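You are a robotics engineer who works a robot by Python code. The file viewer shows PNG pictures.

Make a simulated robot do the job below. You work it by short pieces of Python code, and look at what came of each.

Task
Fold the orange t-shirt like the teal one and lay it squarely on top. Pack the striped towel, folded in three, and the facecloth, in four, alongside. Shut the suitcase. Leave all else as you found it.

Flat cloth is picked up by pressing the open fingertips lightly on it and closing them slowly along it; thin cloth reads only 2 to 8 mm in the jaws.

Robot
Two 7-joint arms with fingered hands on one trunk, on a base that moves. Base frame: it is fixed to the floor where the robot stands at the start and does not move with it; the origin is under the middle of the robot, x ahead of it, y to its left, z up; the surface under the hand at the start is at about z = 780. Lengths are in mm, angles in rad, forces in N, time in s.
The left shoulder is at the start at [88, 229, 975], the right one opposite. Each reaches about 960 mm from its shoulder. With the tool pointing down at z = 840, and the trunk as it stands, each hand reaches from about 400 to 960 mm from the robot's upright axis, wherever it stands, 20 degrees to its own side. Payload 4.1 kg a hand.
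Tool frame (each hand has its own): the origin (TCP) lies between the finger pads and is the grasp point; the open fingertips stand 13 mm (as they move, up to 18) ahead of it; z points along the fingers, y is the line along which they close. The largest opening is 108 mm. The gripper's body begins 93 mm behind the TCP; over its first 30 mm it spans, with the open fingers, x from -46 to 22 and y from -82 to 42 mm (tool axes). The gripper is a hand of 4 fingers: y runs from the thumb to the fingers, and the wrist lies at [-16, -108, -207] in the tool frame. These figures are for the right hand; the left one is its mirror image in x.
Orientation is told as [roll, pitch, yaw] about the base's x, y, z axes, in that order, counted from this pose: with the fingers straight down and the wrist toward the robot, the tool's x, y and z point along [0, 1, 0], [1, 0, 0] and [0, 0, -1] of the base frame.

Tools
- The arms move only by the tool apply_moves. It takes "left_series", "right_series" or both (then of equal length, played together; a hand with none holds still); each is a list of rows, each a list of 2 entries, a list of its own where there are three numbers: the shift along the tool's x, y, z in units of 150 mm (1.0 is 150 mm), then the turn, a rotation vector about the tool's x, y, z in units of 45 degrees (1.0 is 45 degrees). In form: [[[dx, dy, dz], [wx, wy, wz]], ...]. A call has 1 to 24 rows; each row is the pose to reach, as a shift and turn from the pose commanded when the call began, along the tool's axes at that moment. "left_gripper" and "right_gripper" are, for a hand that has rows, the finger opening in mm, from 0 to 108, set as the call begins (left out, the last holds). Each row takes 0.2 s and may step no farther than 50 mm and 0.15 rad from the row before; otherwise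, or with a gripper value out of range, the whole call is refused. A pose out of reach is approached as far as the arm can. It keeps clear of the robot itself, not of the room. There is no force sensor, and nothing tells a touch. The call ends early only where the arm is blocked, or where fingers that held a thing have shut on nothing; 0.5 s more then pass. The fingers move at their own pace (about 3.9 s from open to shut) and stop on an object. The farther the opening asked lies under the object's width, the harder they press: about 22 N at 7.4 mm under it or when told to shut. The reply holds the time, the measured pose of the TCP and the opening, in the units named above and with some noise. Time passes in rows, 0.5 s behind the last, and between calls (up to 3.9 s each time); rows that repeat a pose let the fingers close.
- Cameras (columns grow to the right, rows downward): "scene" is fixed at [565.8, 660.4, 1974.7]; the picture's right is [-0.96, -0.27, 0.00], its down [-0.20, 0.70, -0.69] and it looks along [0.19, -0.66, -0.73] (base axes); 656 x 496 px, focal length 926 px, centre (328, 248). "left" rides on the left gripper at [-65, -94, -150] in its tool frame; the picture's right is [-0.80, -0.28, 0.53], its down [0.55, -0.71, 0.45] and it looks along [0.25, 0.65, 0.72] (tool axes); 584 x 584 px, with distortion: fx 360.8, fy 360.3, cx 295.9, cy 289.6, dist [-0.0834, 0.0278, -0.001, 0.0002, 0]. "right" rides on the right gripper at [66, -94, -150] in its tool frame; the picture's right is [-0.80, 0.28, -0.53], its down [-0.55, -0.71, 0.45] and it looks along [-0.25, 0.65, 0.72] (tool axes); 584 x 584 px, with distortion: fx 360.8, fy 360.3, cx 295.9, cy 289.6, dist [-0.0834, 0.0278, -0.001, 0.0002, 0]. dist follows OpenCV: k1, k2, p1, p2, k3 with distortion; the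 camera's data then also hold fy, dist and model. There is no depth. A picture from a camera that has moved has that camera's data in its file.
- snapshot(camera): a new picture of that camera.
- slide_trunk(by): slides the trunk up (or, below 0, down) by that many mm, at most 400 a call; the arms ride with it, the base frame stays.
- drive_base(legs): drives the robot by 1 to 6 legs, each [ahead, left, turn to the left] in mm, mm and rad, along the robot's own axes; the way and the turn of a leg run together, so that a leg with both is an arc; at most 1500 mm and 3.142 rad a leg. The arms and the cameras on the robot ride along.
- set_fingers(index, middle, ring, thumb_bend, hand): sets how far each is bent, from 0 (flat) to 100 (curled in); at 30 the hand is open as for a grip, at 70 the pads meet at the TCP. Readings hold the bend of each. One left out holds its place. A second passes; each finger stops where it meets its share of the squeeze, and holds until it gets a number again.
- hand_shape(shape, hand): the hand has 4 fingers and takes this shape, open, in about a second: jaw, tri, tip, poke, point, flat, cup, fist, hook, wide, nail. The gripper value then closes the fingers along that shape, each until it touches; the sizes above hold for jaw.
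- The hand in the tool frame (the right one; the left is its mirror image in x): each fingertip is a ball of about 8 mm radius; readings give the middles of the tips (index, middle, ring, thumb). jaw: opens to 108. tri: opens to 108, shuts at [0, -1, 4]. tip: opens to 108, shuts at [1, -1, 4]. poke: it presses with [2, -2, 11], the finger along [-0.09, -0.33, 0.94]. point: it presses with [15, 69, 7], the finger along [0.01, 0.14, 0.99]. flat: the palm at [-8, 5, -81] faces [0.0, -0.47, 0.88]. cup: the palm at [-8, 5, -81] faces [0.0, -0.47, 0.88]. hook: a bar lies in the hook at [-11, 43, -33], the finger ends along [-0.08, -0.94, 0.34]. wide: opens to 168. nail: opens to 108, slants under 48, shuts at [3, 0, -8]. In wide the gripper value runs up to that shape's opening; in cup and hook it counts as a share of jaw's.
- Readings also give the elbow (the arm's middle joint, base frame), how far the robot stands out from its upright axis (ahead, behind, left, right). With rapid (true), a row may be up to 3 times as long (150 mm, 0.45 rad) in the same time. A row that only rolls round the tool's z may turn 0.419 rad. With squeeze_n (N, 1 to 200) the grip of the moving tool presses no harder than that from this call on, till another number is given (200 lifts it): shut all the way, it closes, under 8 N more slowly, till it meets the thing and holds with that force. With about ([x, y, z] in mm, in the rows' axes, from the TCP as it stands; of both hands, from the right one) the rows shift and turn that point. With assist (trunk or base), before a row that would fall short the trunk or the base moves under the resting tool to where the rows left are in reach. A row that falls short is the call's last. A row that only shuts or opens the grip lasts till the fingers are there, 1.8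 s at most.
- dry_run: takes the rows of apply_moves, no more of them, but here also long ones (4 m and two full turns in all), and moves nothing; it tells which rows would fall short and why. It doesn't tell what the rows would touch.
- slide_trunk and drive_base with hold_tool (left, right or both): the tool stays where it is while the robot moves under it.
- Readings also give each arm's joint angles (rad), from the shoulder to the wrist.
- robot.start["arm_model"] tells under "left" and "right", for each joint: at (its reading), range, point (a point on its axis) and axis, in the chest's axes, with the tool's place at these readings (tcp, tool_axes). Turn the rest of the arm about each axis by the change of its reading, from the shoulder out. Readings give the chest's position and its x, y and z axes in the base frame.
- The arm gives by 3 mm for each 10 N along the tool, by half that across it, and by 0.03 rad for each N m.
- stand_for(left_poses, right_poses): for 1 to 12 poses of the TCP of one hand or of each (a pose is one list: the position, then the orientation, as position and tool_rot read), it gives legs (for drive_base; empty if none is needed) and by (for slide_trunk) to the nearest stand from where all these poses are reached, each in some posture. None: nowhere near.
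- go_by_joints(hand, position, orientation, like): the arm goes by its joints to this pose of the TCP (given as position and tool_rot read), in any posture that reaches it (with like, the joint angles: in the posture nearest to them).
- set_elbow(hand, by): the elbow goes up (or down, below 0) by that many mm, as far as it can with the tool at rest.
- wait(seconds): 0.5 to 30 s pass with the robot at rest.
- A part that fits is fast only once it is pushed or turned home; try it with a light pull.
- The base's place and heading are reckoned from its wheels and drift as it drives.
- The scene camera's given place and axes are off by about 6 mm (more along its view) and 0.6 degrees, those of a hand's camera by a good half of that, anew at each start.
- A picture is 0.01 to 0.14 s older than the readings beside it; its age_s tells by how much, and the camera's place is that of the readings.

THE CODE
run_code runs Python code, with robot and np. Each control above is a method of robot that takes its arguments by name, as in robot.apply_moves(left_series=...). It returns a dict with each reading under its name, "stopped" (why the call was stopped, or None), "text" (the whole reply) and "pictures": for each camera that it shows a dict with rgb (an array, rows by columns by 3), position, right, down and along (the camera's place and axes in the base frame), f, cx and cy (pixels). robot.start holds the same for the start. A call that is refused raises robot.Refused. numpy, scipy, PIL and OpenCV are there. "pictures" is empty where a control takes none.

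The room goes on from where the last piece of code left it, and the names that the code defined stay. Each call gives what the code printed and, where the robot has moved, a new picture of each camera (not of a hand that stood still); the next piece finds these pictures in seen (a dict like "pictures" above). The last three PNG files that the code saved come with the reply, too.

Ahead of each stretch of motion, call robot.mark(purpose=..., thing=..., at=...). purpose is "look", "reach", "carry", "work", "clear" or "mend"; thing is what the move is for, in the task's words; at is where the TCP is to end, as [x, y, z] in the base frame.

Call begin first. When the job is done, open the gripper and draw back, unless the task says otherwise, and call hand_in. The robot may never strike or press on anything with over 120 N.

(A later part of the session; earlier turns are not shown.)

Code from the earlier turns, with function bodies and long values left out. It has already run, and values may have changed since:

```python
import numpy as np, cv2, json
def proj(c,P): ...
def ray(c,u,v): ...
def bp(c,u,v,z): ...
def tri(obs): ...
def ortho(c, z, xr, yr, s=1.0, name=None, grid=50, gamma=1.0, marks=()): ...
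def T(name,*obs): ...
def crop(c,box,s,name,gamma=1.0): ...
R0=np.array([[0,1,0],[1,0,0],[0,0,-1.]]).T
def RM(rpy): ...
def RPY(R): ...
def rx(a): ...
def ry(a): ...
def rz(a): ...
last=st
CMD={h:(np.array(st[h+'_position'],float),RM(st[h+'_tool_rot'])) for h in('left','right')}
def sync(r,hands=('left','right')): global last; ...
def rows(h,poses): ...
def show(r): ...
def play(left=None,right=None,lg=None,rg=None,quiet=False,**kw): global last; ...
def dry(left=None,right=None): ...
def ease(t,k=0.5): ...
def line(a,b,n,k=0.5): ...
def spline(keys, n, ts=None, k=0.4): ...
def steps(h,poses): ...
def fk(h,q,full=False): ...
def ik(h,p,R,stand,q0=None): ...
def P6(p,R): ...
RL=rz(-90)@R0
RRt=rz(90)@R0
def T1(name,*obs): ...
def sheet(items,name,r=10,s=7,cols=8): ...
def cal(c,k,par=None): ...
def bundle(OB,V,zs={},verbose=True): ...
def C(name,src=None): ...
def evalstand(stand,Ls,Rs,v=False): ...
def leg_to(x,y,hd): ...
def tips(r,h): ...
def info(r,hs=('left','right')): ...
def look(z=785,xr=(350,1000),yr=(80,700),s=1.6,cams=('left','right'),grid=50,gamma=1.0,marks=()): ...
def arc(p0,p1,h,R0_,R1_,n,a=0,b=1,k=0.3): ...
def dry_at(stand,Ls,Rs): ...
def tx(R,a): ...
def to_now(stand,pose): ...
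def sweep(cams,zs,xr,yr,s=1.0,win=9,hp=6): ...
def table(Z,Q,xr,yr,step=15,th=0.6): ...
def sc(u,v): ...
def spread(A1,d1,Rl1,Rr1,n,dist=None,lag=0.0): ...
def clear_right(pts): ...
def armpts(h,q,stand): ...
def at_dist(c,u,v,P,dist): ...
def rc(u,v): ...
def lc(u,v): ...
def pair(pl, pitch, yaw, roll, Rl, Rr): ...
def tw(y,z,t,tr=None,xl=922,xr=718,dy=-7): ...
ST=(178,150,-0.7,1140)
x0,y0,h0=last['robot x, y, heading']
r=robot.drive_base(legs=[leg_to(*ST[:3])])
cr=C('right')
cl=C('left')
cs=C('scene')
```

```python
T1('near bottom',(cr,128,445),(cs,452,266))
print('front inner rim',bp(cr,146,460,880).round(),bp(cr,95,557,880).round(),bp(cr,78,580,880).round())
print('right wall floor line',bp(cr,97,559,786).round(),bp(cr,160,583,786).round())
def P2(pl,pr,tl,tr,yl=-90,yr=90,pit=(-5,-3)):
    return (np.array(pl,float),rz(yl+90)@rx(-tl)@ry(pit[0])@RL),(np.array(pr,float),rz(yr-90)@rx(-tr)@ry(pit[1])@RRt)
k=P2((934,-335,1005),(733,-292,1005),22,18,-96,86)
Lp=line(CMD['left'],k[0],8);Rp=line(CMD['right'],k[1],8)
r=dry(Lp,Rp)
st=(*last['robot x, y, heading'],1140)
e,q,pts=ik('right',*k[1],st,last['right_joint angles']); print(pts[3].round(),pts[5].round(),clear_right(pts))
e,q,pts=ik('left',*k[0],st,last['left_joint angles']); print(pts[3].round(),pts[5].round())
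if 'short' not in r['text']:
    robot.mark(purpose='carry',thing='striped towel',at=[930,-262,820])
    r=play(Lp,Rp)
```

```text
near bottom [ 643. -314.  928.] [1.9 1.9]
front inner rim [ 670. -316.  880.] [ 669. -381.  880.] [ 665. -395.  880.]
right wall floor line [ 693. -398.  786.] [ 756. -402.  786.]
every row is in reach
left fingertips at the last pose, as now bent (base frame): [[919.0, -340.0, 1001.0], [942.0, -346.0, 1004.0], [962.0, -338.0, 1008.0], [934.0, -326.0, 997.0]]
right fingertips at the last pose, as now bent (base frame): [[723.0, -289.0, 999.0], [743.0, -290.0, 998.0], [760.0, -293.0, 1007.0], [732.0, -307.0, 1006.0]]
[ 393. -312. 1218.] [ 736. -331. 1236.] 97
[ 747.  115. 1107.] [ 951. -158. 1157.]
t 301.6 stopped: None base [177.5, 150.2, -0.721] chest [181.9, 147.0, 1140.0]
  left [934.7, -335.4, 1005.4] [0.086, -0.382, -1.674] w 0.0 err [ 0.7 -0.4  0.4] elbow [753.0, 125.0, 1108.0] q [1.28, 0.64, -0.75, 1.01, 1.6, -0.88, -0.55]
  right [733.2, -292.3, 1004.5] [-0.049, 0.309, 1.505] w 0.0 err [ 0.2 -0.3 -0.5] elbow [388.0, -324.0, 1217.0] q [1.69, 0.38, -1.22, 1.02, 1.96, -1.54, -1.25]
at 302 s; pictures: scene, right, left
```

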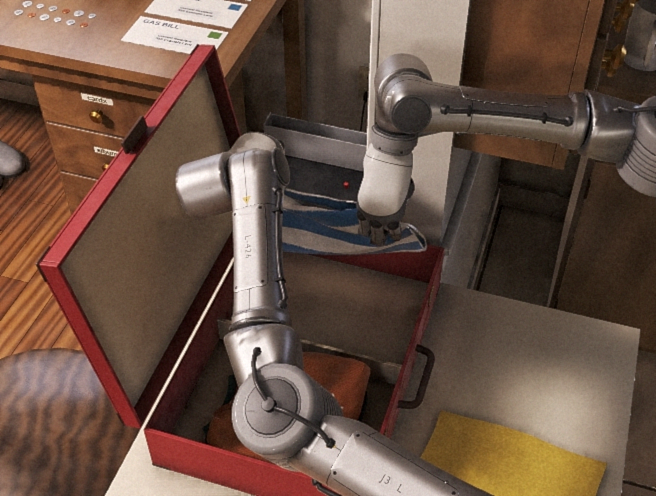

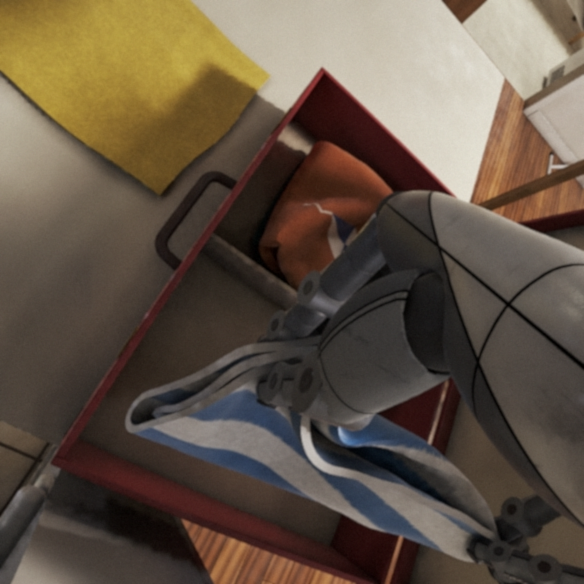

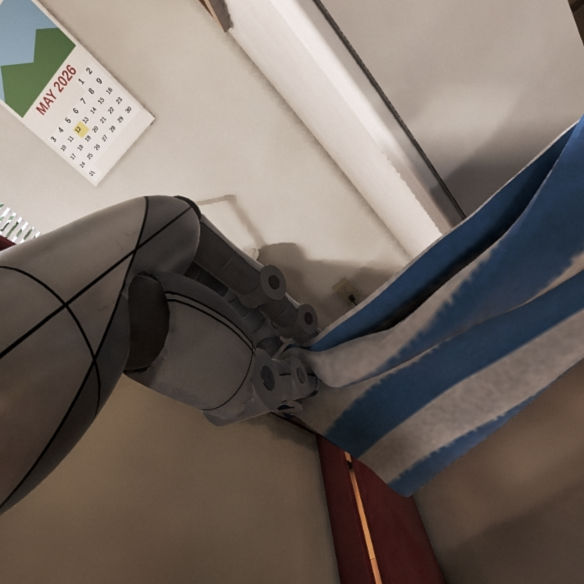

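```python
cr=C('right');cl=C('left');cs=C('scene')
T1('near bottom',(cr,127,428),(cs,425,249))
for z in(890,900,910): print('far bottom',bp(cl,406,497,z).round())
print('FR outer',bp(cr,52,462,880).round(),'FL outer',bp(cr,323,67,880).round())
print('right wall rim',bp(cr,200,520,880).round(),bp(cr,320,570,880).round(),'floor',bp(cr,80,440,786).round(),bp(cr,330,541,786).round())
print('front rim inner',bp(cr,66,455,880).round(),bp(cr,200,252,880).round())
print('back floor',bp(cr,342,516,786).round(),'left cam',bp(cl,414,497,786).round(),bp(cl,445,580,786).round())
ortho(cr,880,(620,1020),(-450,100),1.6,'o1.png',gamma=0.7)
```

```text
near bottom [ 692. -361.  905.] [0.9 0.9]
far bottom [ 948. -313.  890.]
far bottom [ 944. -307.  900.]
far bottom [ 941. -301.  910.]
FR outer [ 664. -401.  880.] FL outer [683.  57. 880.]
right wall rim [ 777. -403.  880.] [ 898. -411.  880.] floor [ 676. -399.  786.] [ 975. -406.  786.]
front rim inner [ 669. -394.  880.] [ 677. -219.  880.]
back floor [ 980. -376.  786.] left cam [ 978. -371.  786.] [ 982. -305.  786.]
at 302 s; pictures: o1.png
```

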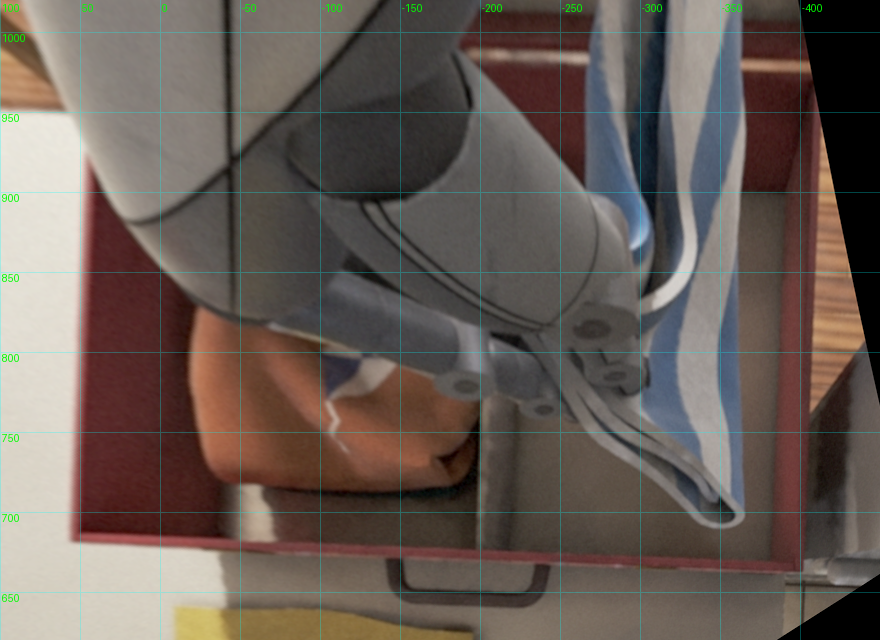

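```python
ks=[(CMD['left'],CMD['right']),
    P2((931,-362,945),(731,-298,938),24,20,-96,86),
    P2((930,-360,896),(729,-298,887),24,22,-95,87),
    P2((929,-316,862),(725,-284,858),22,26,-93,88),
    P2((926,-264,821),(721,-259,820),18,28,-92,88)]
ts=[0,2,3.3,5,7]
Lp=spline([k[0] for k in ks],20,ts);Rp=spline([k[1] for k in ks],20,ts)
print([round(np.linalg.norm(a[0]-b[0])) for a,b in zip(Lp,Rp)])
print(steps('left',Lp),steps('right',Rp)); r=dry(Lp,Rp)
if 'short' not in r['text']:
    r=play(Lp,Rp)
```

```text
[206, 207, 208, 209, 209, 210, 210, 210, 210, 210, 209, 208, 207, 206, 206, 206, 205, 205, 205, 205]
(np.float64(17.0), 0.014) (np.float64(18.1), 0.018)
every row is in reach
left fingertips at the last pose, as now bent (base frame): [[912.0, -270.0, 817.0], [935.0, -274.0, 819.0], [954.0, -265.0, 824.0], [926.0, -256.0, 814.0]]
right fingertips at the last pose, as now bent (base frame): [[711.0, -258.0, 813.0], [731.0, -257.0, 813.0], [748.0, -259.0, 821.0], [721.0, -273.0, 823.0]]
t 306.2 stopped: None base [177.5, 150.2, -0.721] chest [181.7, 147.5, 1140.3]
  left [926.6, -263.5, 821.2] [0.089, -0.312, -1.608] w 0.0 err [0.6 0.5 0.2] elbow [749.0, 200.0, 1009.0] q [0.97, 0.7, -0.83, 1.23, 1.43, -0.68, -0.46]
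  right [721.7, -258.7, 819.1] [-0.056, 0.484, 1.536] w 0.0 err [ 0.7  0.3 -0.9] elbow [392.0, -323.0, 1129.0] q [1.5, 0.31, -1.45, 1.24, 1.69, -1.25, -1.1]
at 306 s; pictures: scene, right, left
```

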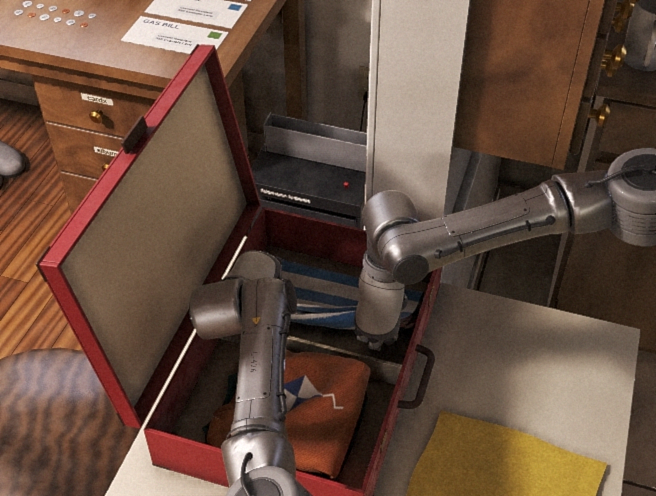

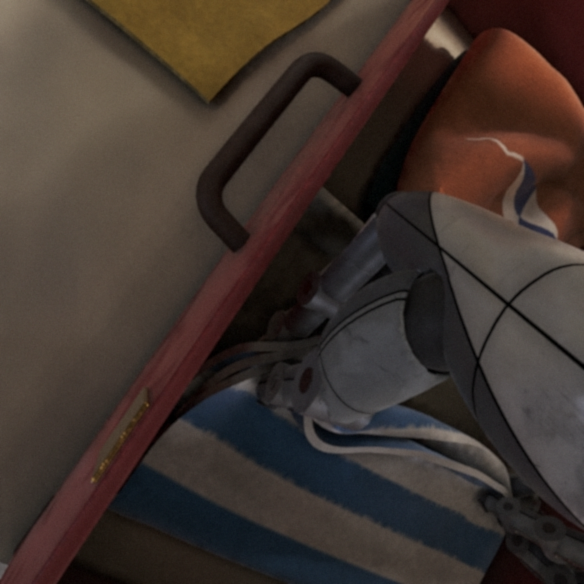

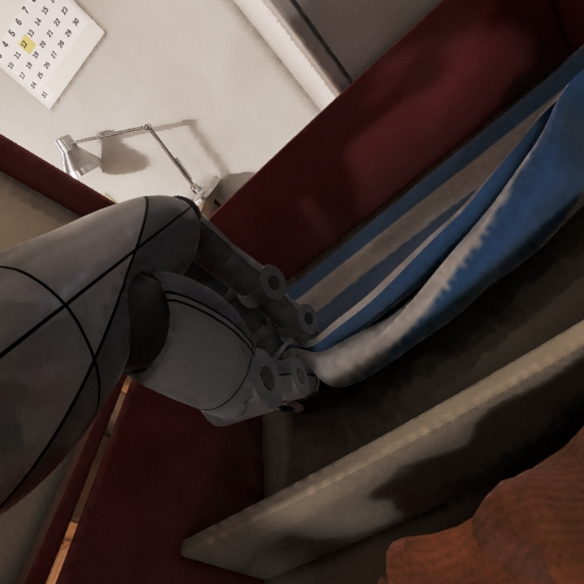

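```python
robot.mark(purpose='clear',thing='striped towel',at=[880,-200,975])
a,b=CMD['left'],CMD['right']
ks=[(a,b),
    P2((926,-255,824),(721,-250,823),18,28,-92,88),
    P2((925,-232,852),(721,-228,852),18,28,-92,88),
    P2((912,-212,915),(712,-208,915),13,18,-96,84),
    P2((880,-200,975),(682,-195,975),6,8,-104,76)]
ts=[0,1,2.4,4,6]
Lp=[a]*3+spline([k[0] for k in ks],12,ts);Rp=[b]*3+spline([k[1] for k in ks],12,ts)
print(steps('left',Lp),steps('right',Rp)); r=dry(Lp,Rp)
if 'short' not in r['text']:
    r=play(Lp,Rp,lg=32,rg=32)
    o=look(z=800,xr=(640,1020),yr=(-430,-130),s=2.2,cams=('scene','right'),gamma=0.7)
```

```text
(np.float64(28.3), 0.051) (np.float64(27.9), 0.072)
every row is in reach
left fingertips at the last pose, as now bent (base frame): [[865.0, -202.0, 969.0], [887.0, -211.0, 971.0], [907.0, -207.0, 978.0], [882.0, -191.0, 970.0]]
right fingertips at the last pose, as now bent (base frame): [[674.0, -191.0, 969.0], [693.0, -193.0, 969.0], [708.0, -201.0, 976.0], [678.0, -210.0, 972.0]]
t 311.1 stopped: None base [177.5, 150.2, -0.721] chest [181.6, 147.6, 1139.5]
  left [879.6, -200.3, 975.4] [0.091, -0.106, -1.817] w 32.8 err [-0.4 -0.3  0.4] elbow [780.0, 243.0, 1107.0] q [1.15, 0.93, -0.81, 1.53, 1.59, -1.09, -0.38]
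  right [682.0, -195.0, 974.2] [-0.051, 0.145, 1.327] w 33.6 err [ 0.   0.  -0.8] elbow [338.0, -377.9, 1195.0] q [1.58, 0.55, -1.22, 1.55, 1.96, -1.23, -0.79]
at 311 s; pictures: scene, right, left, o1.png, o2.png
```

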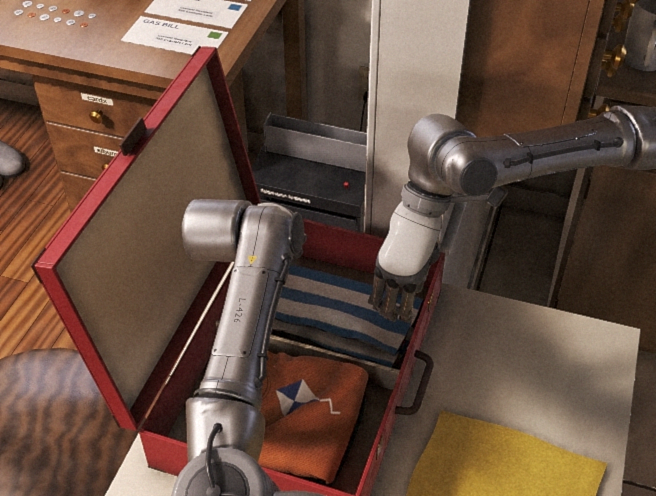

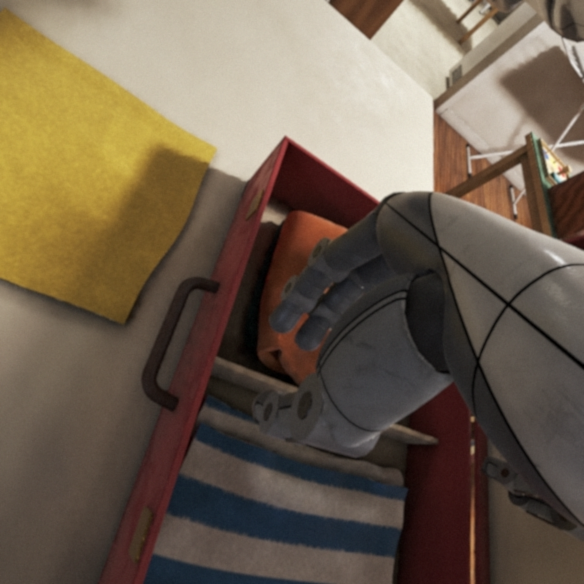

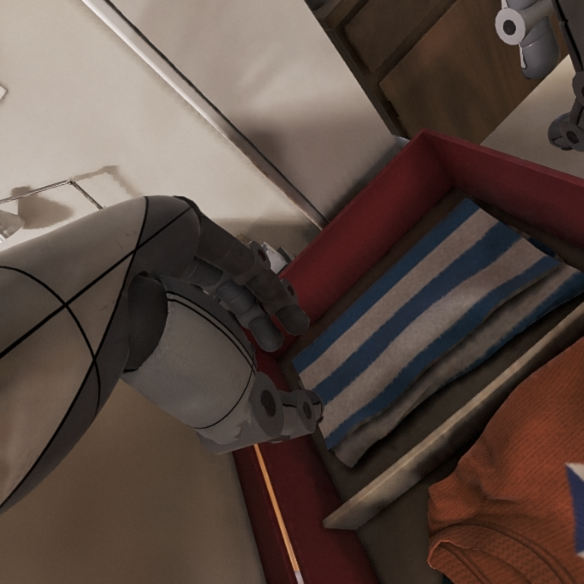

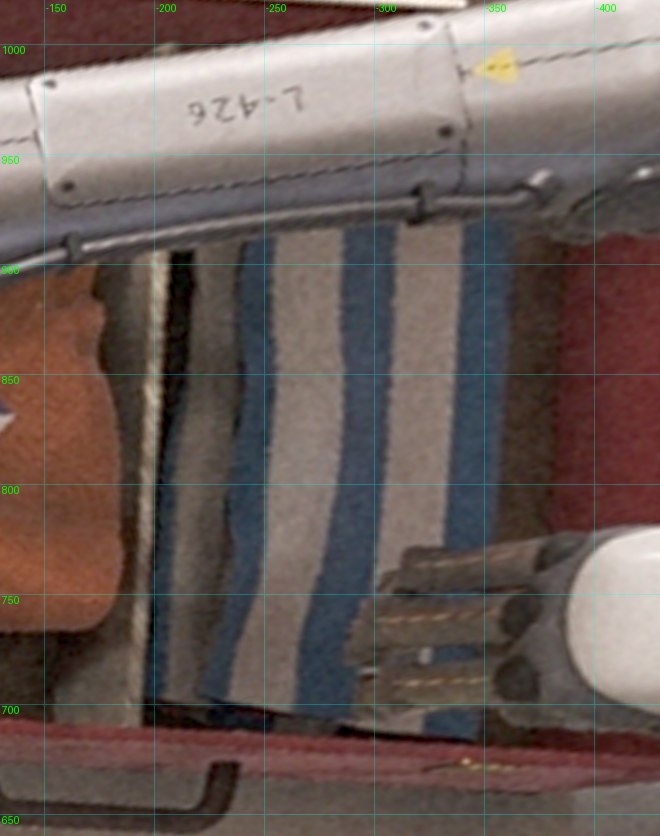

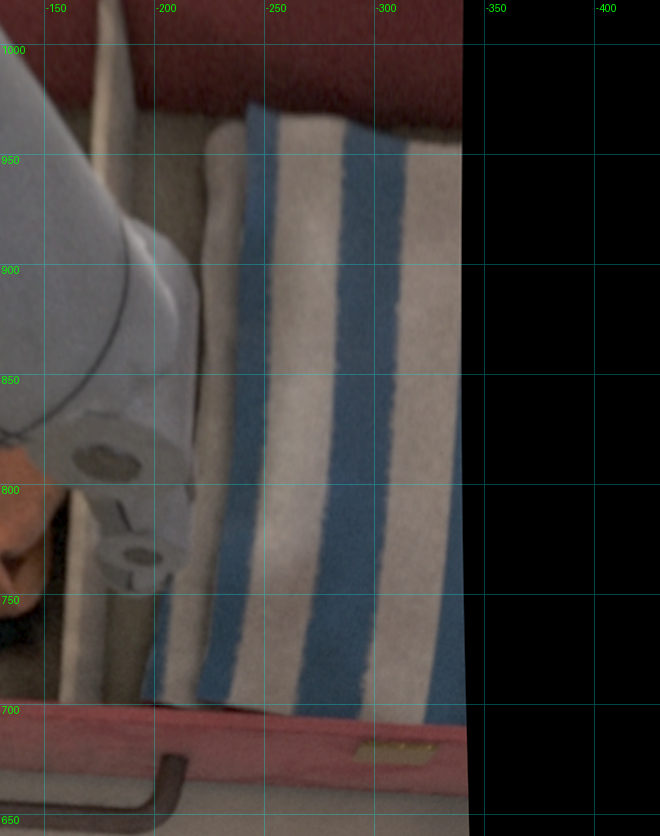

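```python
cs=C('scene');cr=C('right');cl=C('left')
for nm,a,b,z in[('BL rim',(146,428),(141,431),880),('FR rim',(443,249),(445,253),880),('lid L',(38,265),(33,266),1192),('lid R',(213,45),(216,47),1192)]:
    print(nm,bp(cs,*a,z).round(),bp(cs,*b,z).round())
print('facecloth',[bp(cr,u,v,784).round() for u,v in[(9,10),(216,149),(124,324)]],[bp(cs,u,v,784).round() for u,v in[(441,412),(607,463)]])
Y=rz(-5.5)
Lk=[(np.array([604,90,792.]),Y@RL),(np.array([594,-20,875.]),Y@rx(12)@RL),(np.array([585,-125,810.]),Y@rx(30)@RL)]
Rk=[(np.array([408,112,792.]),Y@RRt),(np.array([398,0,875.]),Y@rx(12)@RRt),(np.array([388,-105,810.]),Y@rx(28)@RRt)]
Rk2=[(np.array([375,-62,792.]),Y@R0),(np.array([490,-75,880.]),Y@ry(12)@R0),(np.array([595,-85,815.]),Y@ry(30)@R0),(np.array([500,-75,792.]),Y@R0)]
for x in(-60,-20,20):
  for y,hd in((150,-0.35),(100,-0.2),(50,-0.1),(170,-0.5)):
    for cz in(1140,1240):
        st=(x,y,hd,cz); ev=evalstand(st,Lk,Rk+Rk2)
        q=np.array(last['right_joint angles']);ey=[]
        for p,R in Rk+Rk2:
            e,q,pts=ik('right',p,R,st,q); ey.append((pts[3].round()[:2].tolist(),round(q[3],2)))
        print(st,ev,min(ey,key=lambda a:a[0][1])[0],max(a[1] for a in ey))
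```

```text
BL rim [998.  56. 880.] [1002.   62.  880.]
FR rim [ 665. -392.  880.] [ 661. -384.  880.]
lid L [1083.   59. 1192.] [1087.   62. 1192.]
lid R [1044. -413. 1192.] [1038. -409. 1192.]
facecloth [array([390., 122., 784.]), array([635.,  94., 784.]), array([ 614., -151.,  784.])] [array([ 613., -145.,  784.]), array([ 363., -123.,  784.])]
(-60, 150, -0.35, 1140) [(np.float64(0.0), 0.59, 0.94), (np.float64(0.0), 0.19, 1.12)] [71.0, -425.0] 2.32
(-60, 150, -0.35, 1240) [(np.float64(0.0), 0.42, 0.63), (np.float64(0.0), 0.4, 0.92)] [72.0, -395.0] 2.11
(-60, 100, -0.2, 1140) [(np.float64(0.0), 0.48, 0.9), (np.float64(0.0), 0.05, 1.32)] [93.0, -474.0] 2.36
(-60, 100, -0.2, 1240) [(np.float64(0.0), 0.3, 0.54), (np.float64(68.1), 0.05, 0.79)] [101.0, -454.0] 2.19
(-60, 50, -0.1, 1140) [(np.float64(0.0), 0.48, 0.97), (np.float64(0.0), 0.08, 1.46)] [134.0, -524.0] 2.43
(-60, 50, -0.1, 1240) [(np.float64(0.0), 0.32, 0.68), (np.float64(53.7), 0.05, 1.06)] [127.0, -497.0] 2.22
(-60, 170, -0.5, 1140) [(np.float64(0.0), 0.62, 1.13), (np.float64(0.0), 0.29, 0.8)] [59.0, -390.0] 2.23
(-60, 170, -0.5, 1240) [(np.float64(0.0), 0.67, 0.92), (np.float64(0.9), 0.27, 0.37)] [65.0, -359.0] 2.01
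(-20, 150, -0.35, 1140) [(np.float64(0.0), 0.62, 1.17), (np.float64(0.1), 0.09, 1.36)] [75.0, -437.0] 2.42
(-20, 150, -0.35, 1240) [(np.float64(0.0), 0.53, 0.97), (np.float64(113.6), 0.05, 1.15)] [80.0, -412.0] 2.2
(-20, 100, -0.2, 1140) [(np.float64(0.0), 0.56, 1.15), (np.float64(0.0), 0.05, 1.53)] [100.0, -484.0] 2.44
(-20, 100, -0.2, 1240) [(np.float64(0.0), 0.44, 0.95), (np.float64(73.9), 0.05, 1.17)] [107.0, -466.0] 2.28
(-20, 50, -0.1, 1140) [(np.float64(0.0), 0.55, 1.21), (np.float64(161.5), 0.05, 1.67)] [162.0, -541.0] 2.46
(-20, 50, -0.1, 1240) [(np.float64(0.0), 0.44, 1.02), (np.float64(58.8), 0.05, 1.31)] [156.0, -517.0] 2.31
(-20, 170, -0.5, 1140) [(np.float64(0.0), 0.55, 1.31), (np.float64(0.0), 0.18, 1.13)] [61.0, -402.0] 2.33
(-20, 170, -0.5, 1240) [(np.float64(0.0), 0.71, 1.14), (np.float64(0.0), 0.28, 0.9)] [64.0, -372.0] 2.1
(20, 150, -0.35, 1140) [(np.float64(0.0), 0.51, 1.33), (np.float64(0.0), 0.05, 1.55)] [74.0, -439.0] 2.45
(20, 150, -0.35, 1240) [(np.float64(0.0), 0.57, 1.16), (np.float64(92.7), 0.05, 1.17)] [89.0, -427.0] 2.31
(20, 100, -0.2, 1140) [(np.float64(0.0), 0.59, 1.33), (np.float64(50.9), 0.05, 1.42)] [69.0, -369.0] 2.46
(20, 100, -0.2, 1240) [(np.float64(0.0), 0.5, 1.16), (np.float64(78.7), 0.05, 1.4)] [115.0, -476.0] 2.37
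(20, 50, -0.1, 1140) [(np.float64(0.0), 0.59, 1.39), (np.float64(53.7), 0.05, 1.49)] [385.0, -337.0] 2.46
(20, 50, -0.1, 1240) [(np.float64(0.0), 0.5, 1.23), (np.float64(61.8), 0.05, 1.5)] [160.0, -525.0] 2.39
(20, 170, -0.5, 1140) [(np.float64(0.0), 0.42, 1.45), (np.float64(0.0), 0.07, 1.38)] [64.0, -412.0] 2.45
(20, 170, -0.5, 1240) [(np.float64(0.0), 0.58, 1.3), (np.float64(0.0), 0.2, 1.16)] [64.0, -381.0] 2.2
at 311 s; pictures: none, as the robot has not moved
```

```python
robot.mark(purpose='reach',thing='facecloth',at=[604,95,850])
S2=(-30,170,-0.5,1140)
r=robot.drive_base(legs=[leg_to(*S2[:3])]); sync(r); show(r)
```

```text
t 313.4 stopped: None base [-30.3, 171.5, -0.495] chest [-23.3, 167.3, 1139.5]
  left [735.1, -15.7, 974.4] [0.089, -0.106, -1.592] w 32.8 err [0. 0. 0.] elbow [538.0, 394.0, 1106.0] q [1.15, 0.93, -0.81, 1.53, 1.59, -1.09, -0.39]
  right [541.3, -54.3, 974.3] [-0.051, 0.14, 1.553] w 33.6 err [0. 0. 0.] elbow [246.0, -310.0, 1194.0] q [1.58, 0.55, -1.22, 1.55, 1.96, -1.23, -0.79]
at 313 s; pictures: scene, right, left
```

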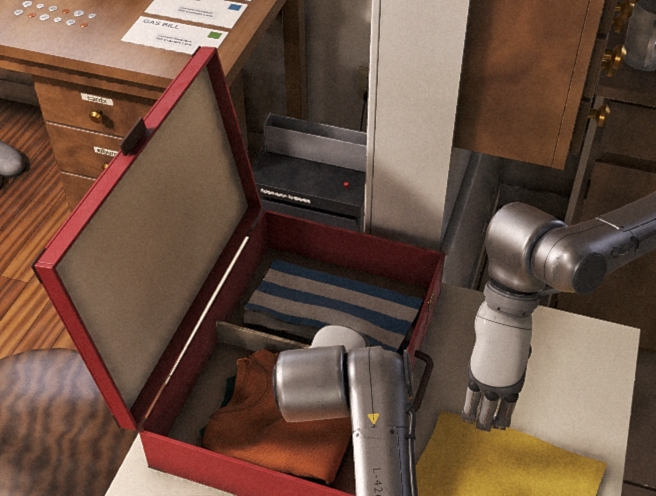

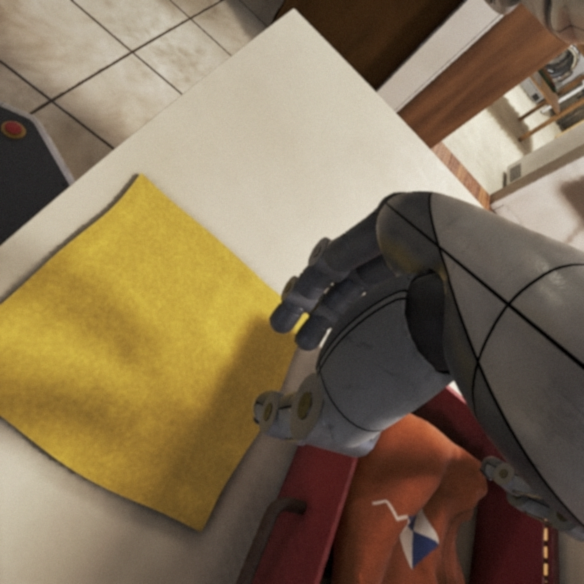

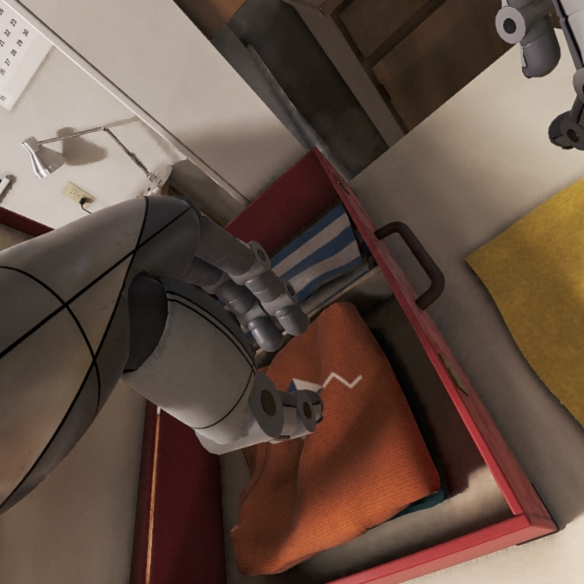

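```python
cr=C('right');cl=C('left')
print('NL',bp(cr,140,174,784).round(),'FR',bp(cr,201,531,784).round(),bp(cl,466,260,784).round(),'left edge',bp(cr,250,270,784).round())
Y=rz(-5.5)
Lh=(np.array([603,100,850.]),Y@rx(-3)@RL); Rh=(np.array([408,112,850.]),Y@rx(-2)@RRt)
Lp=spline([CMD['left'],(np.array([650,70,945.]),Y@rx(-4)@RL),Lh],11);Rp=spline([CMD['right'],(np.array([452,60,935.]),Y@rx(-4)@RRt),Rh],11)
print(steps('left',Lp),steps('right',Rp)); r=dry(Lp,Rp)
if 'short' not in r['text']:
    r=play(Lp,Rp,lg=36,rg=36)
    o=look(z=784,xr=(330,690),yr=(-180,180),s=2.2)
```

```text
NL [388. 121. 784.] FR [ 616. -150.  784.] [ 616. -148.  784.] left edge [544. 102. 784.]
(np.float64(24.2), 0.026) (np.float64(27.2), 0.023)
every row is in reach
left fingertips at the last pose, as now bent (base frame): [[592.0, 77.0, 847.0], [611.0, 75.0, 847.0], [628.0, 74.0, 851.0], [607.0, 124.0, 846.0]]
right fingertips at the last pose, as now bent (base frame): [[401.0, 137.0, 846.0], [420.0, 135.0, 846.0], [438.0, 133.0, 850.0], [407.0, 88.0, 848.0]]
t 316.5 stopped: None base [-30.2, 171.5, -0.495] chest [-24.5, 168.5, 1139.5]
  left [603.1, 100.1, 849.7] [-0.002, -0.052, -1.663] w 36.0 err [ 0.1  0.1 -0.3] elbow [481.0, 529.0, 1063.0] q [0.76, 1.19, -0.8, 2.03, 1.55, -0.93, -0.31]
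  right [407.5, 112.5, 850.7] [-0.005, 0.035, 1.475] w 36.0 err [-0.5  0.5  0.7] elbow [258.0, -293.0, 1122.0] q [1.44, 0.44, -1.47, 2.05, 1.45, -0.81, -0.1]
at 317 s; pictures: scene, right, left, o1.png, o2.png
```

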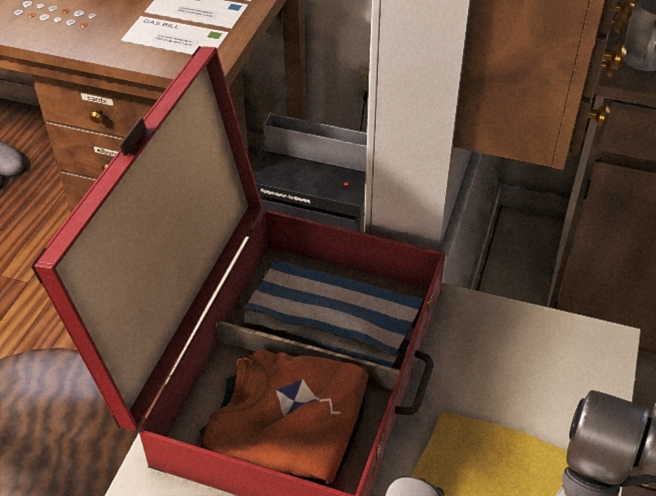

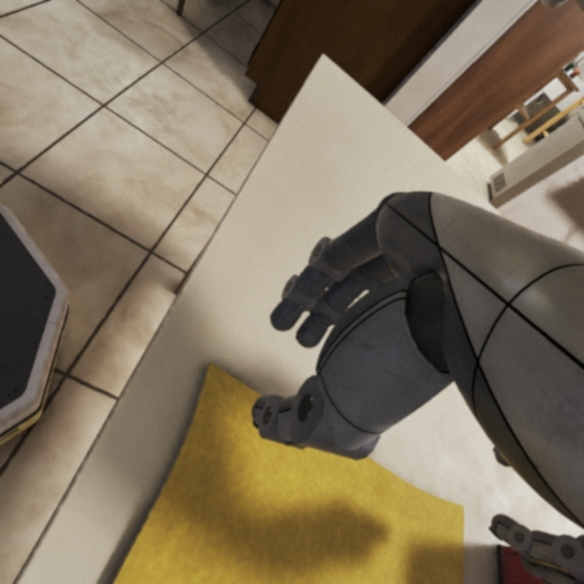

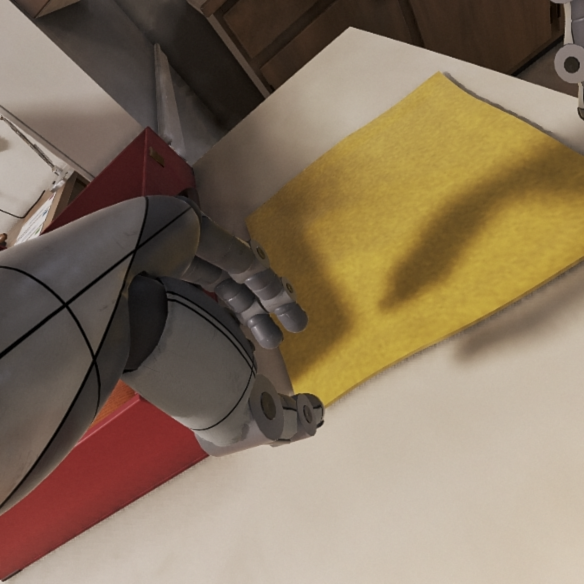

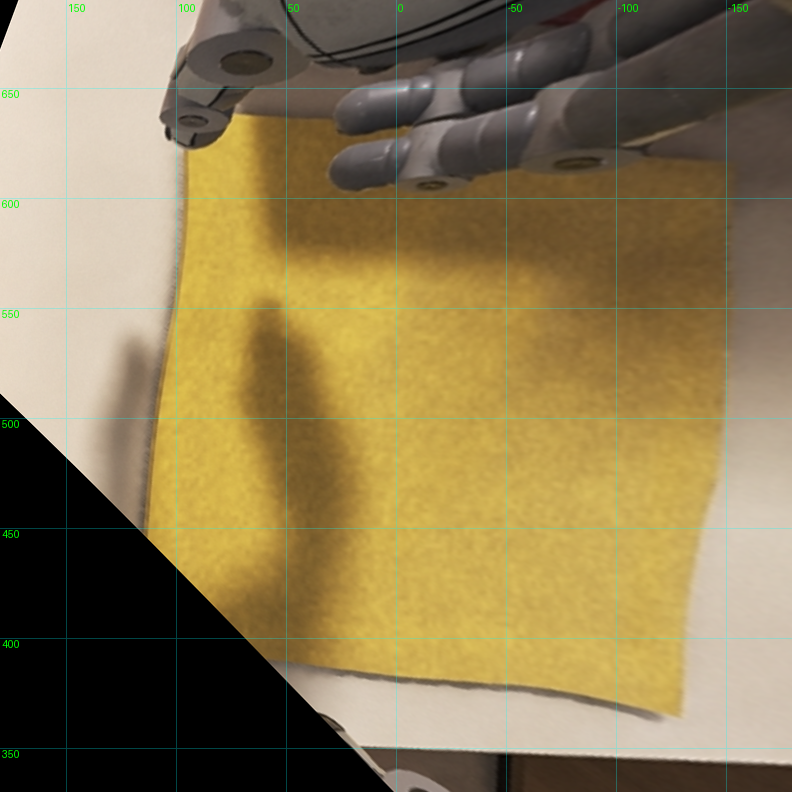

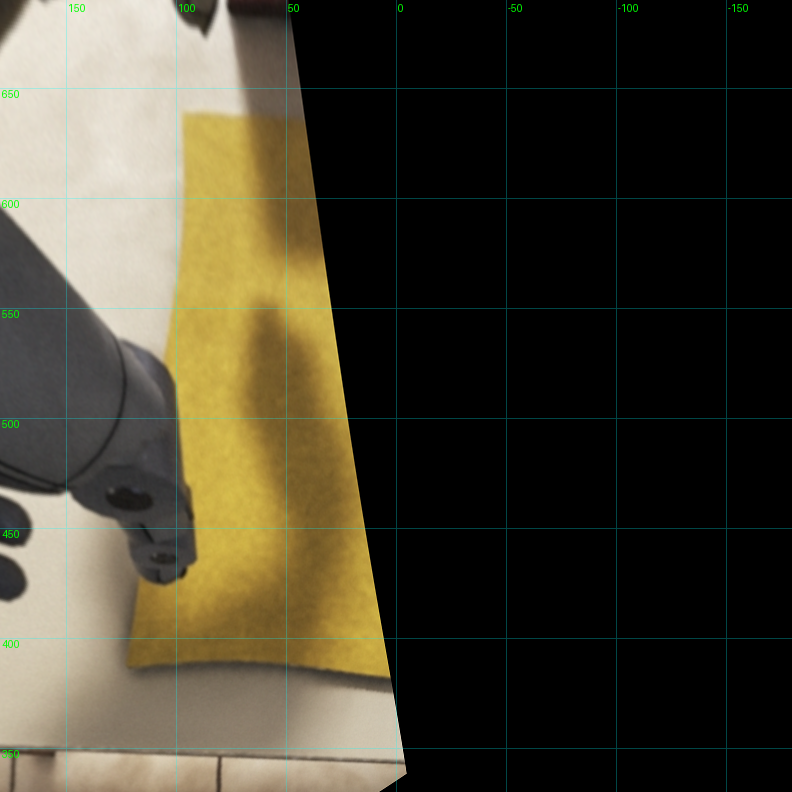

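```python
robot.mark(purpose='reach',thing='facecloth',at=[606,93,792])
Rl=Y@rx(-4)@RL; Rr=Y@rx(-1)@RRt
pl=np.array([607,93,791.5]);pr=np.array([411,115,791.5])
Lp=spline([CMD['left'],(pl+[0,0,25],Rl),(pl,Rl)],6);Rp=spline([CMD['right'],(pr+[0,0,25],Rr),(pr,Rr)],6)
r=play(Lp,Rp); info(r)
d=Y@np.array([0,-18,0.])
Lp=line(CMD['left'],(pl+d,Rl),7,0.2)+[(pl+d,Rl)]*2;Rp=line(CMD['right'],(pr+d,Rr),7,0.2)+[(pr+d,Rr)]*2
r=play(Lp,Rp,lg=0,rg=0,squeeze_n=22); info(r)
robot.mark(purpose='work',thing='facecloth',at=[587,-128,808])
d2=Y@np.array([0,-14,42.])
r=play(line(CMD['left'],(pl+d+d2,Y@RL),4),line(CMD['right'],(pr+d+d2,Y@rx(2)@RRt),4))
```

```text
t 318.2 stopped: None base [-30.2, 171.5, -0.495] chest [-25.6, 168.8, 1139.8]
  left [607.5, 93.4, 794.5] [0.003, -0.068, -1.665] w 36.5 err [0.5 0.4 3. ] elbow [476.0, 519.0, 1030.0] q [0.7, 1.12, -0.84, 1.95, 1.48, -0.86, -0.38]
  right [410.5, 115.2, 794.0] [-0.003, 0.019, 1.477] w 36.5 err [-0.5  0.2  2.5] elbow [255.0, -286.0, 1080.0] q [1.35, 0.4, -1.53, 1.98, 1.37, -0.76, -0.15]
left tips [[595.8, 69.2, 792.0], [615.4, 66.7, 792.3], [632.9, 64.5, 795.9], [611.9, 119.1, 790.2]] bend [57.0, 57.0, 57.0, 56.0]
right tips [[404.6, 141.1, 789.4], [422.6, 140.1, 789.2], [441.1, 138.5, 794.0], [410.4, 89.2, 791.9]] bend [57.0, 56.0, 57.0, 56.0]
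t 320.4 stopped: None base [-30.2, 171.5, -0.495] chest [-26.2, 168.7, 1139.5]
  left [606.1, 75.1, 795.8] [0.003, -0.072, -1.665] w 0.0 err [0.8 0.  4.3] elbow [482.0, 505.0, 1024.0] q [0.72, 1.08, -0.86, 1.94, 1.46, -0.87, -0.35]
  right [409.4, 97.9, 795.4] [-0.005, 0.016, 1.477] w 0.0 err [0.1 0.8 3.9] elbow [247.0, -299.0, 1083.0] q [1.35, 0.44, -1.53, 1.99, 1.4, -0.76, -0.19]
left tips [[596.5, 75.3, 792.1], [613.2, 68.8, 789.5], [633.3, 71.7, 795.3], [607.4, 88.1, 789.4]] bend [70.0, 70.0, 72.0, 70.0]
right tips [[398.7, 101.5, 790.6], [418.8, 101.7, 789.5], [436.4, 96.4, 795.3], [407.1, 89.0, 791.1]] bend [70.0, 70.0, 71.0, 70.0]
t 321.7 stopped: None base [-30.2, 171.5, -0.495] chest [-24.6, 168.0, 1139.7]
  left [603.9, 61.8, 833.7] [0.0, -0.003, -1.663] w 0.0 err [-0.   0.7  0.2] elbow [496.0, 489.0, 1044.0] q [0.82, 1.07, -0.86, 1.97, 1.44, -0.98, -0.24]
  right [407.2, 83.4, 834.2] [0.002, -0.037, 1.477] w 0.0 err [-0.7  0.3  0.7] elbow [235.0, -321.0, 1106.0] q [1.38, 0.52, -1.47, 2.05, 1.51, -0.75, -0.24]
at 322 s; pictures: scene, right, left
```

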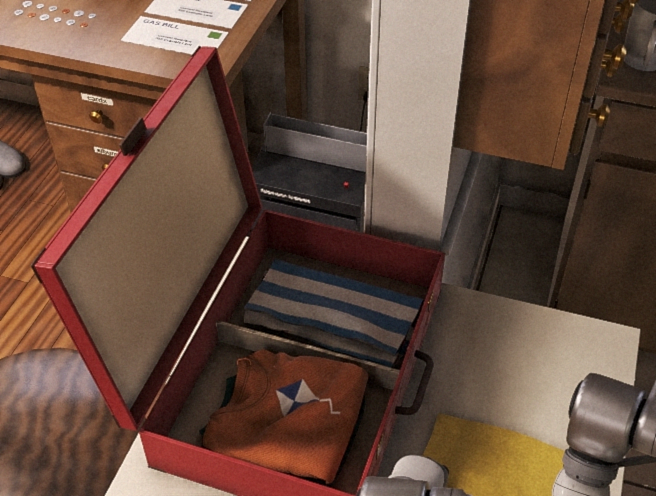

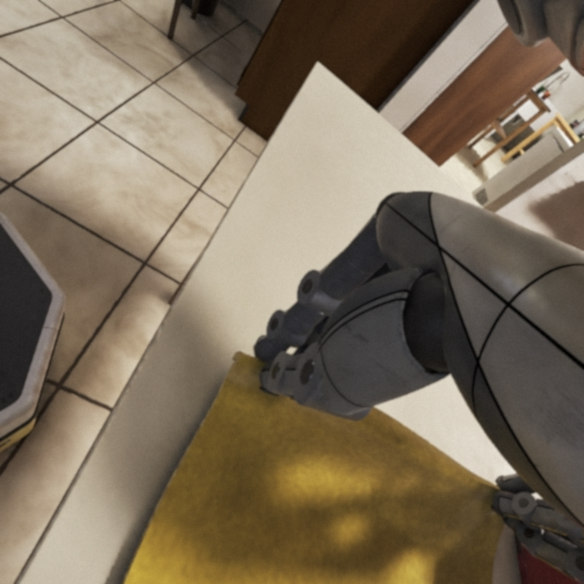

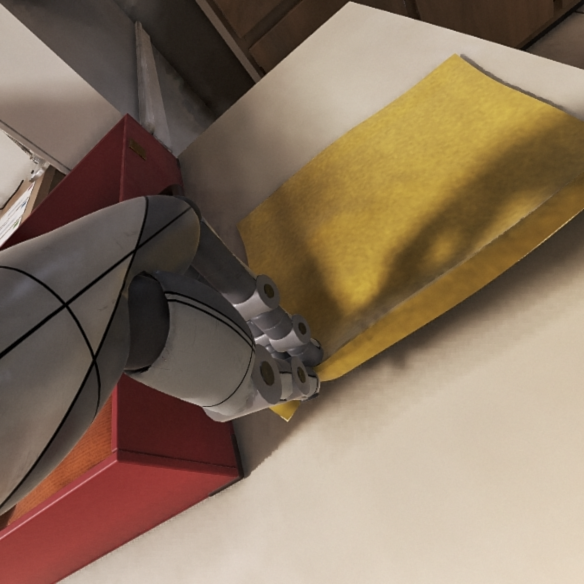

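```python
cr=C('right');cl=C('left')
crop(seen['right'],(190,290,390,450),5,'c1.png',0.7)
for z in(784,800,815,830): print(z,bp(cr,236,352,z).round(),bp(cl,584,207,z).round(),bp(cl,500,280,z).round())
ortho(cl,784,(330,690),(-180,180),2.2,'o1.png');ortho(cr,784,(330,690),(-180,180),2.2,'o2.png')
```

```text
784 [396. 104. 784.] [432.  63. 784.] [492.  68. 784.]
800 [391.  95. 800.] [441.  71. 800.] [496.  76. 800.]
815 [387.  87. 815.] [450.  78. 815.] [500.  83. 815.]
830 [382.  78. 830.] [459.  86. 830.] [504.  90. 830.]
at 322 s; pictures: c1.png, o1.png, o2.png
```

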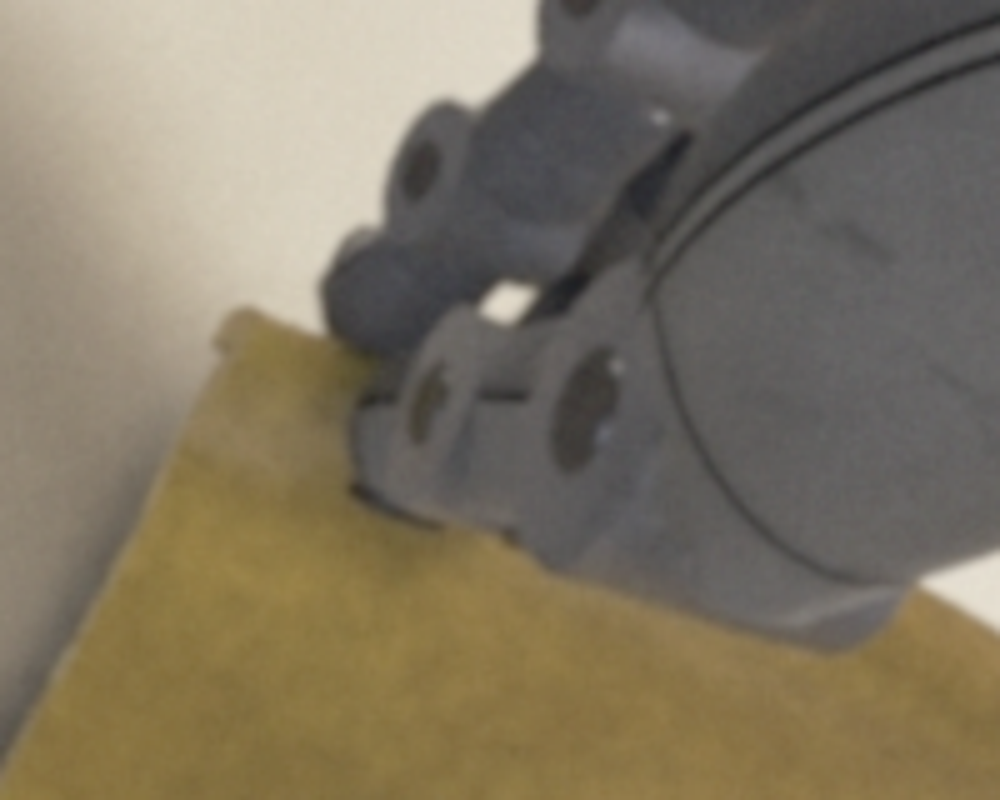

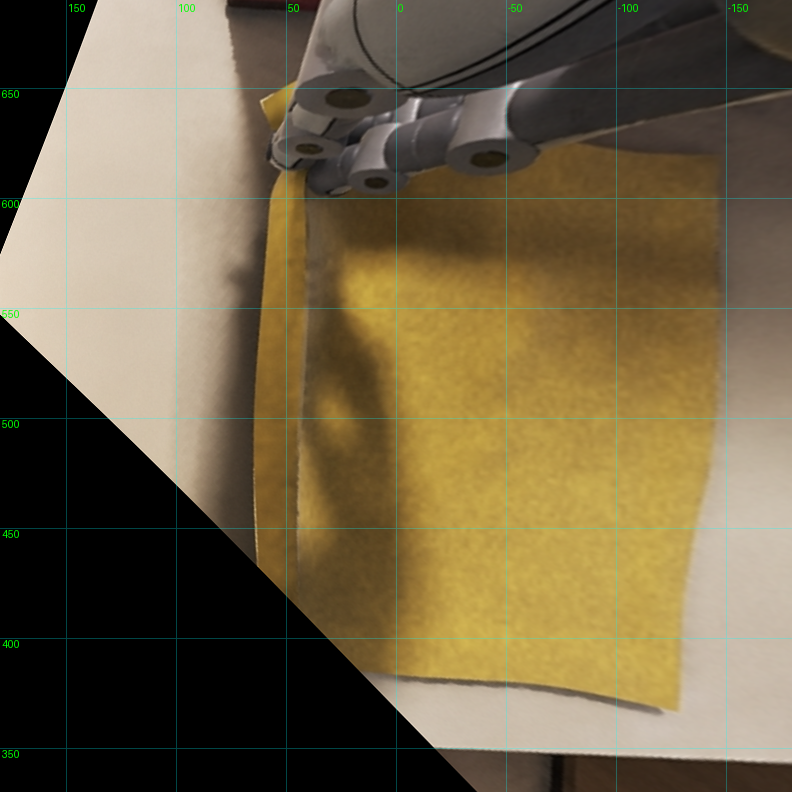

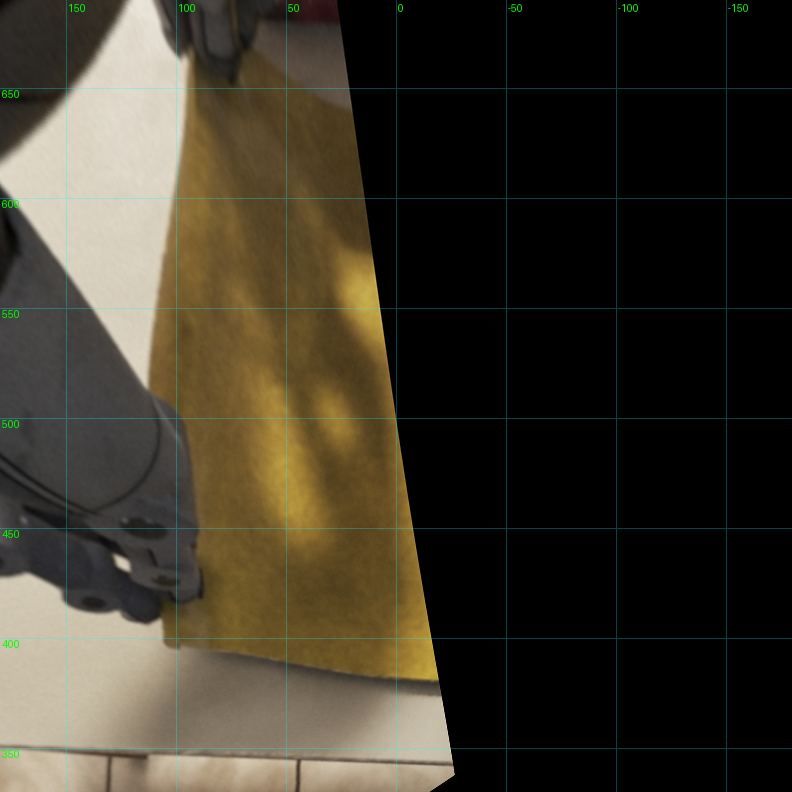

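```python
Lk=[CMD['left'],(np.array([601,28,860.]),Y@rx(6)@RL),(np.array([597,-25,868.]),Y@rx(15)@RL),(np.array([592,-85,848.]),Y@rx(25)@RL),(np.array([588,-124,809.]),Y@rx(32)@RL)]
Rk=[CMD['right'],(np.array([405,48,860.]),Y@rx(7)@RRt),(np.array([401,-6,868.]),Y@rx(15)@RRt),(np.array([396,-67,848.]),Y@rx(23)@RRt),(np.array([392,-107,810.]),Y@rx(28)@RRt)]
ts=[0,1,2.2,3.6,5]
Lp=spline(Lk,15,ts);Rp=spline(Rk,15,ts)
print(steps('left',Lp),steps('right',Rp)); r=dry(Lp,Rp)
if 'short' not in r['text']:
    r=play(Lp,Rp)
    o=look(z=786,xr=(330,690),yr=(-220,100),s=2.2)
```

```text
(np.float64(19.4), 0.052) (np.float64(19.6), 0.045)
every row is in reach
left fingertips at the last pose, as now bent (base frame): [[579.0, -122.0, 804.0], [595.0, -125.0, 801.0], [616.0, -127.0, 809.0], [589.0, -112.0, 811.0]]
right fingertips at the last pose, as now bent (base frame): [[382.0, -101.0, 807.0], [402.0, -102.0, 808.0], [418.0, -108.0, 811.0], [390.0, -112.0, 803.0]]
t 325.2 stopped: None base [-30.2, 171.5, -0.495] chest [-25.1, 165.6, 1139.4]
  left [587.5, -124.7, 809.2] [0.004, 0.557, -1.663] w 0.0 err [-0.5 -0.7  0.2] elbow [508.0, 191.0, 1069.0] q [1.3, 0.41, -1.22, 1.28, 1.35, -1.43, -0.07]
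  right [390.8, -107.6, 810.4] [-0.002, -0.492, 1.475] w 0.0 err [-1.2 -0.6  0.4] elbow [71.0, -416.0, 1017.0] q [0.92, 0.86, -1.03, 1.8, 2.27, -0.99, -1.28]
at 325 s; pictures: scene, right, left, o1.png, o2.png
```

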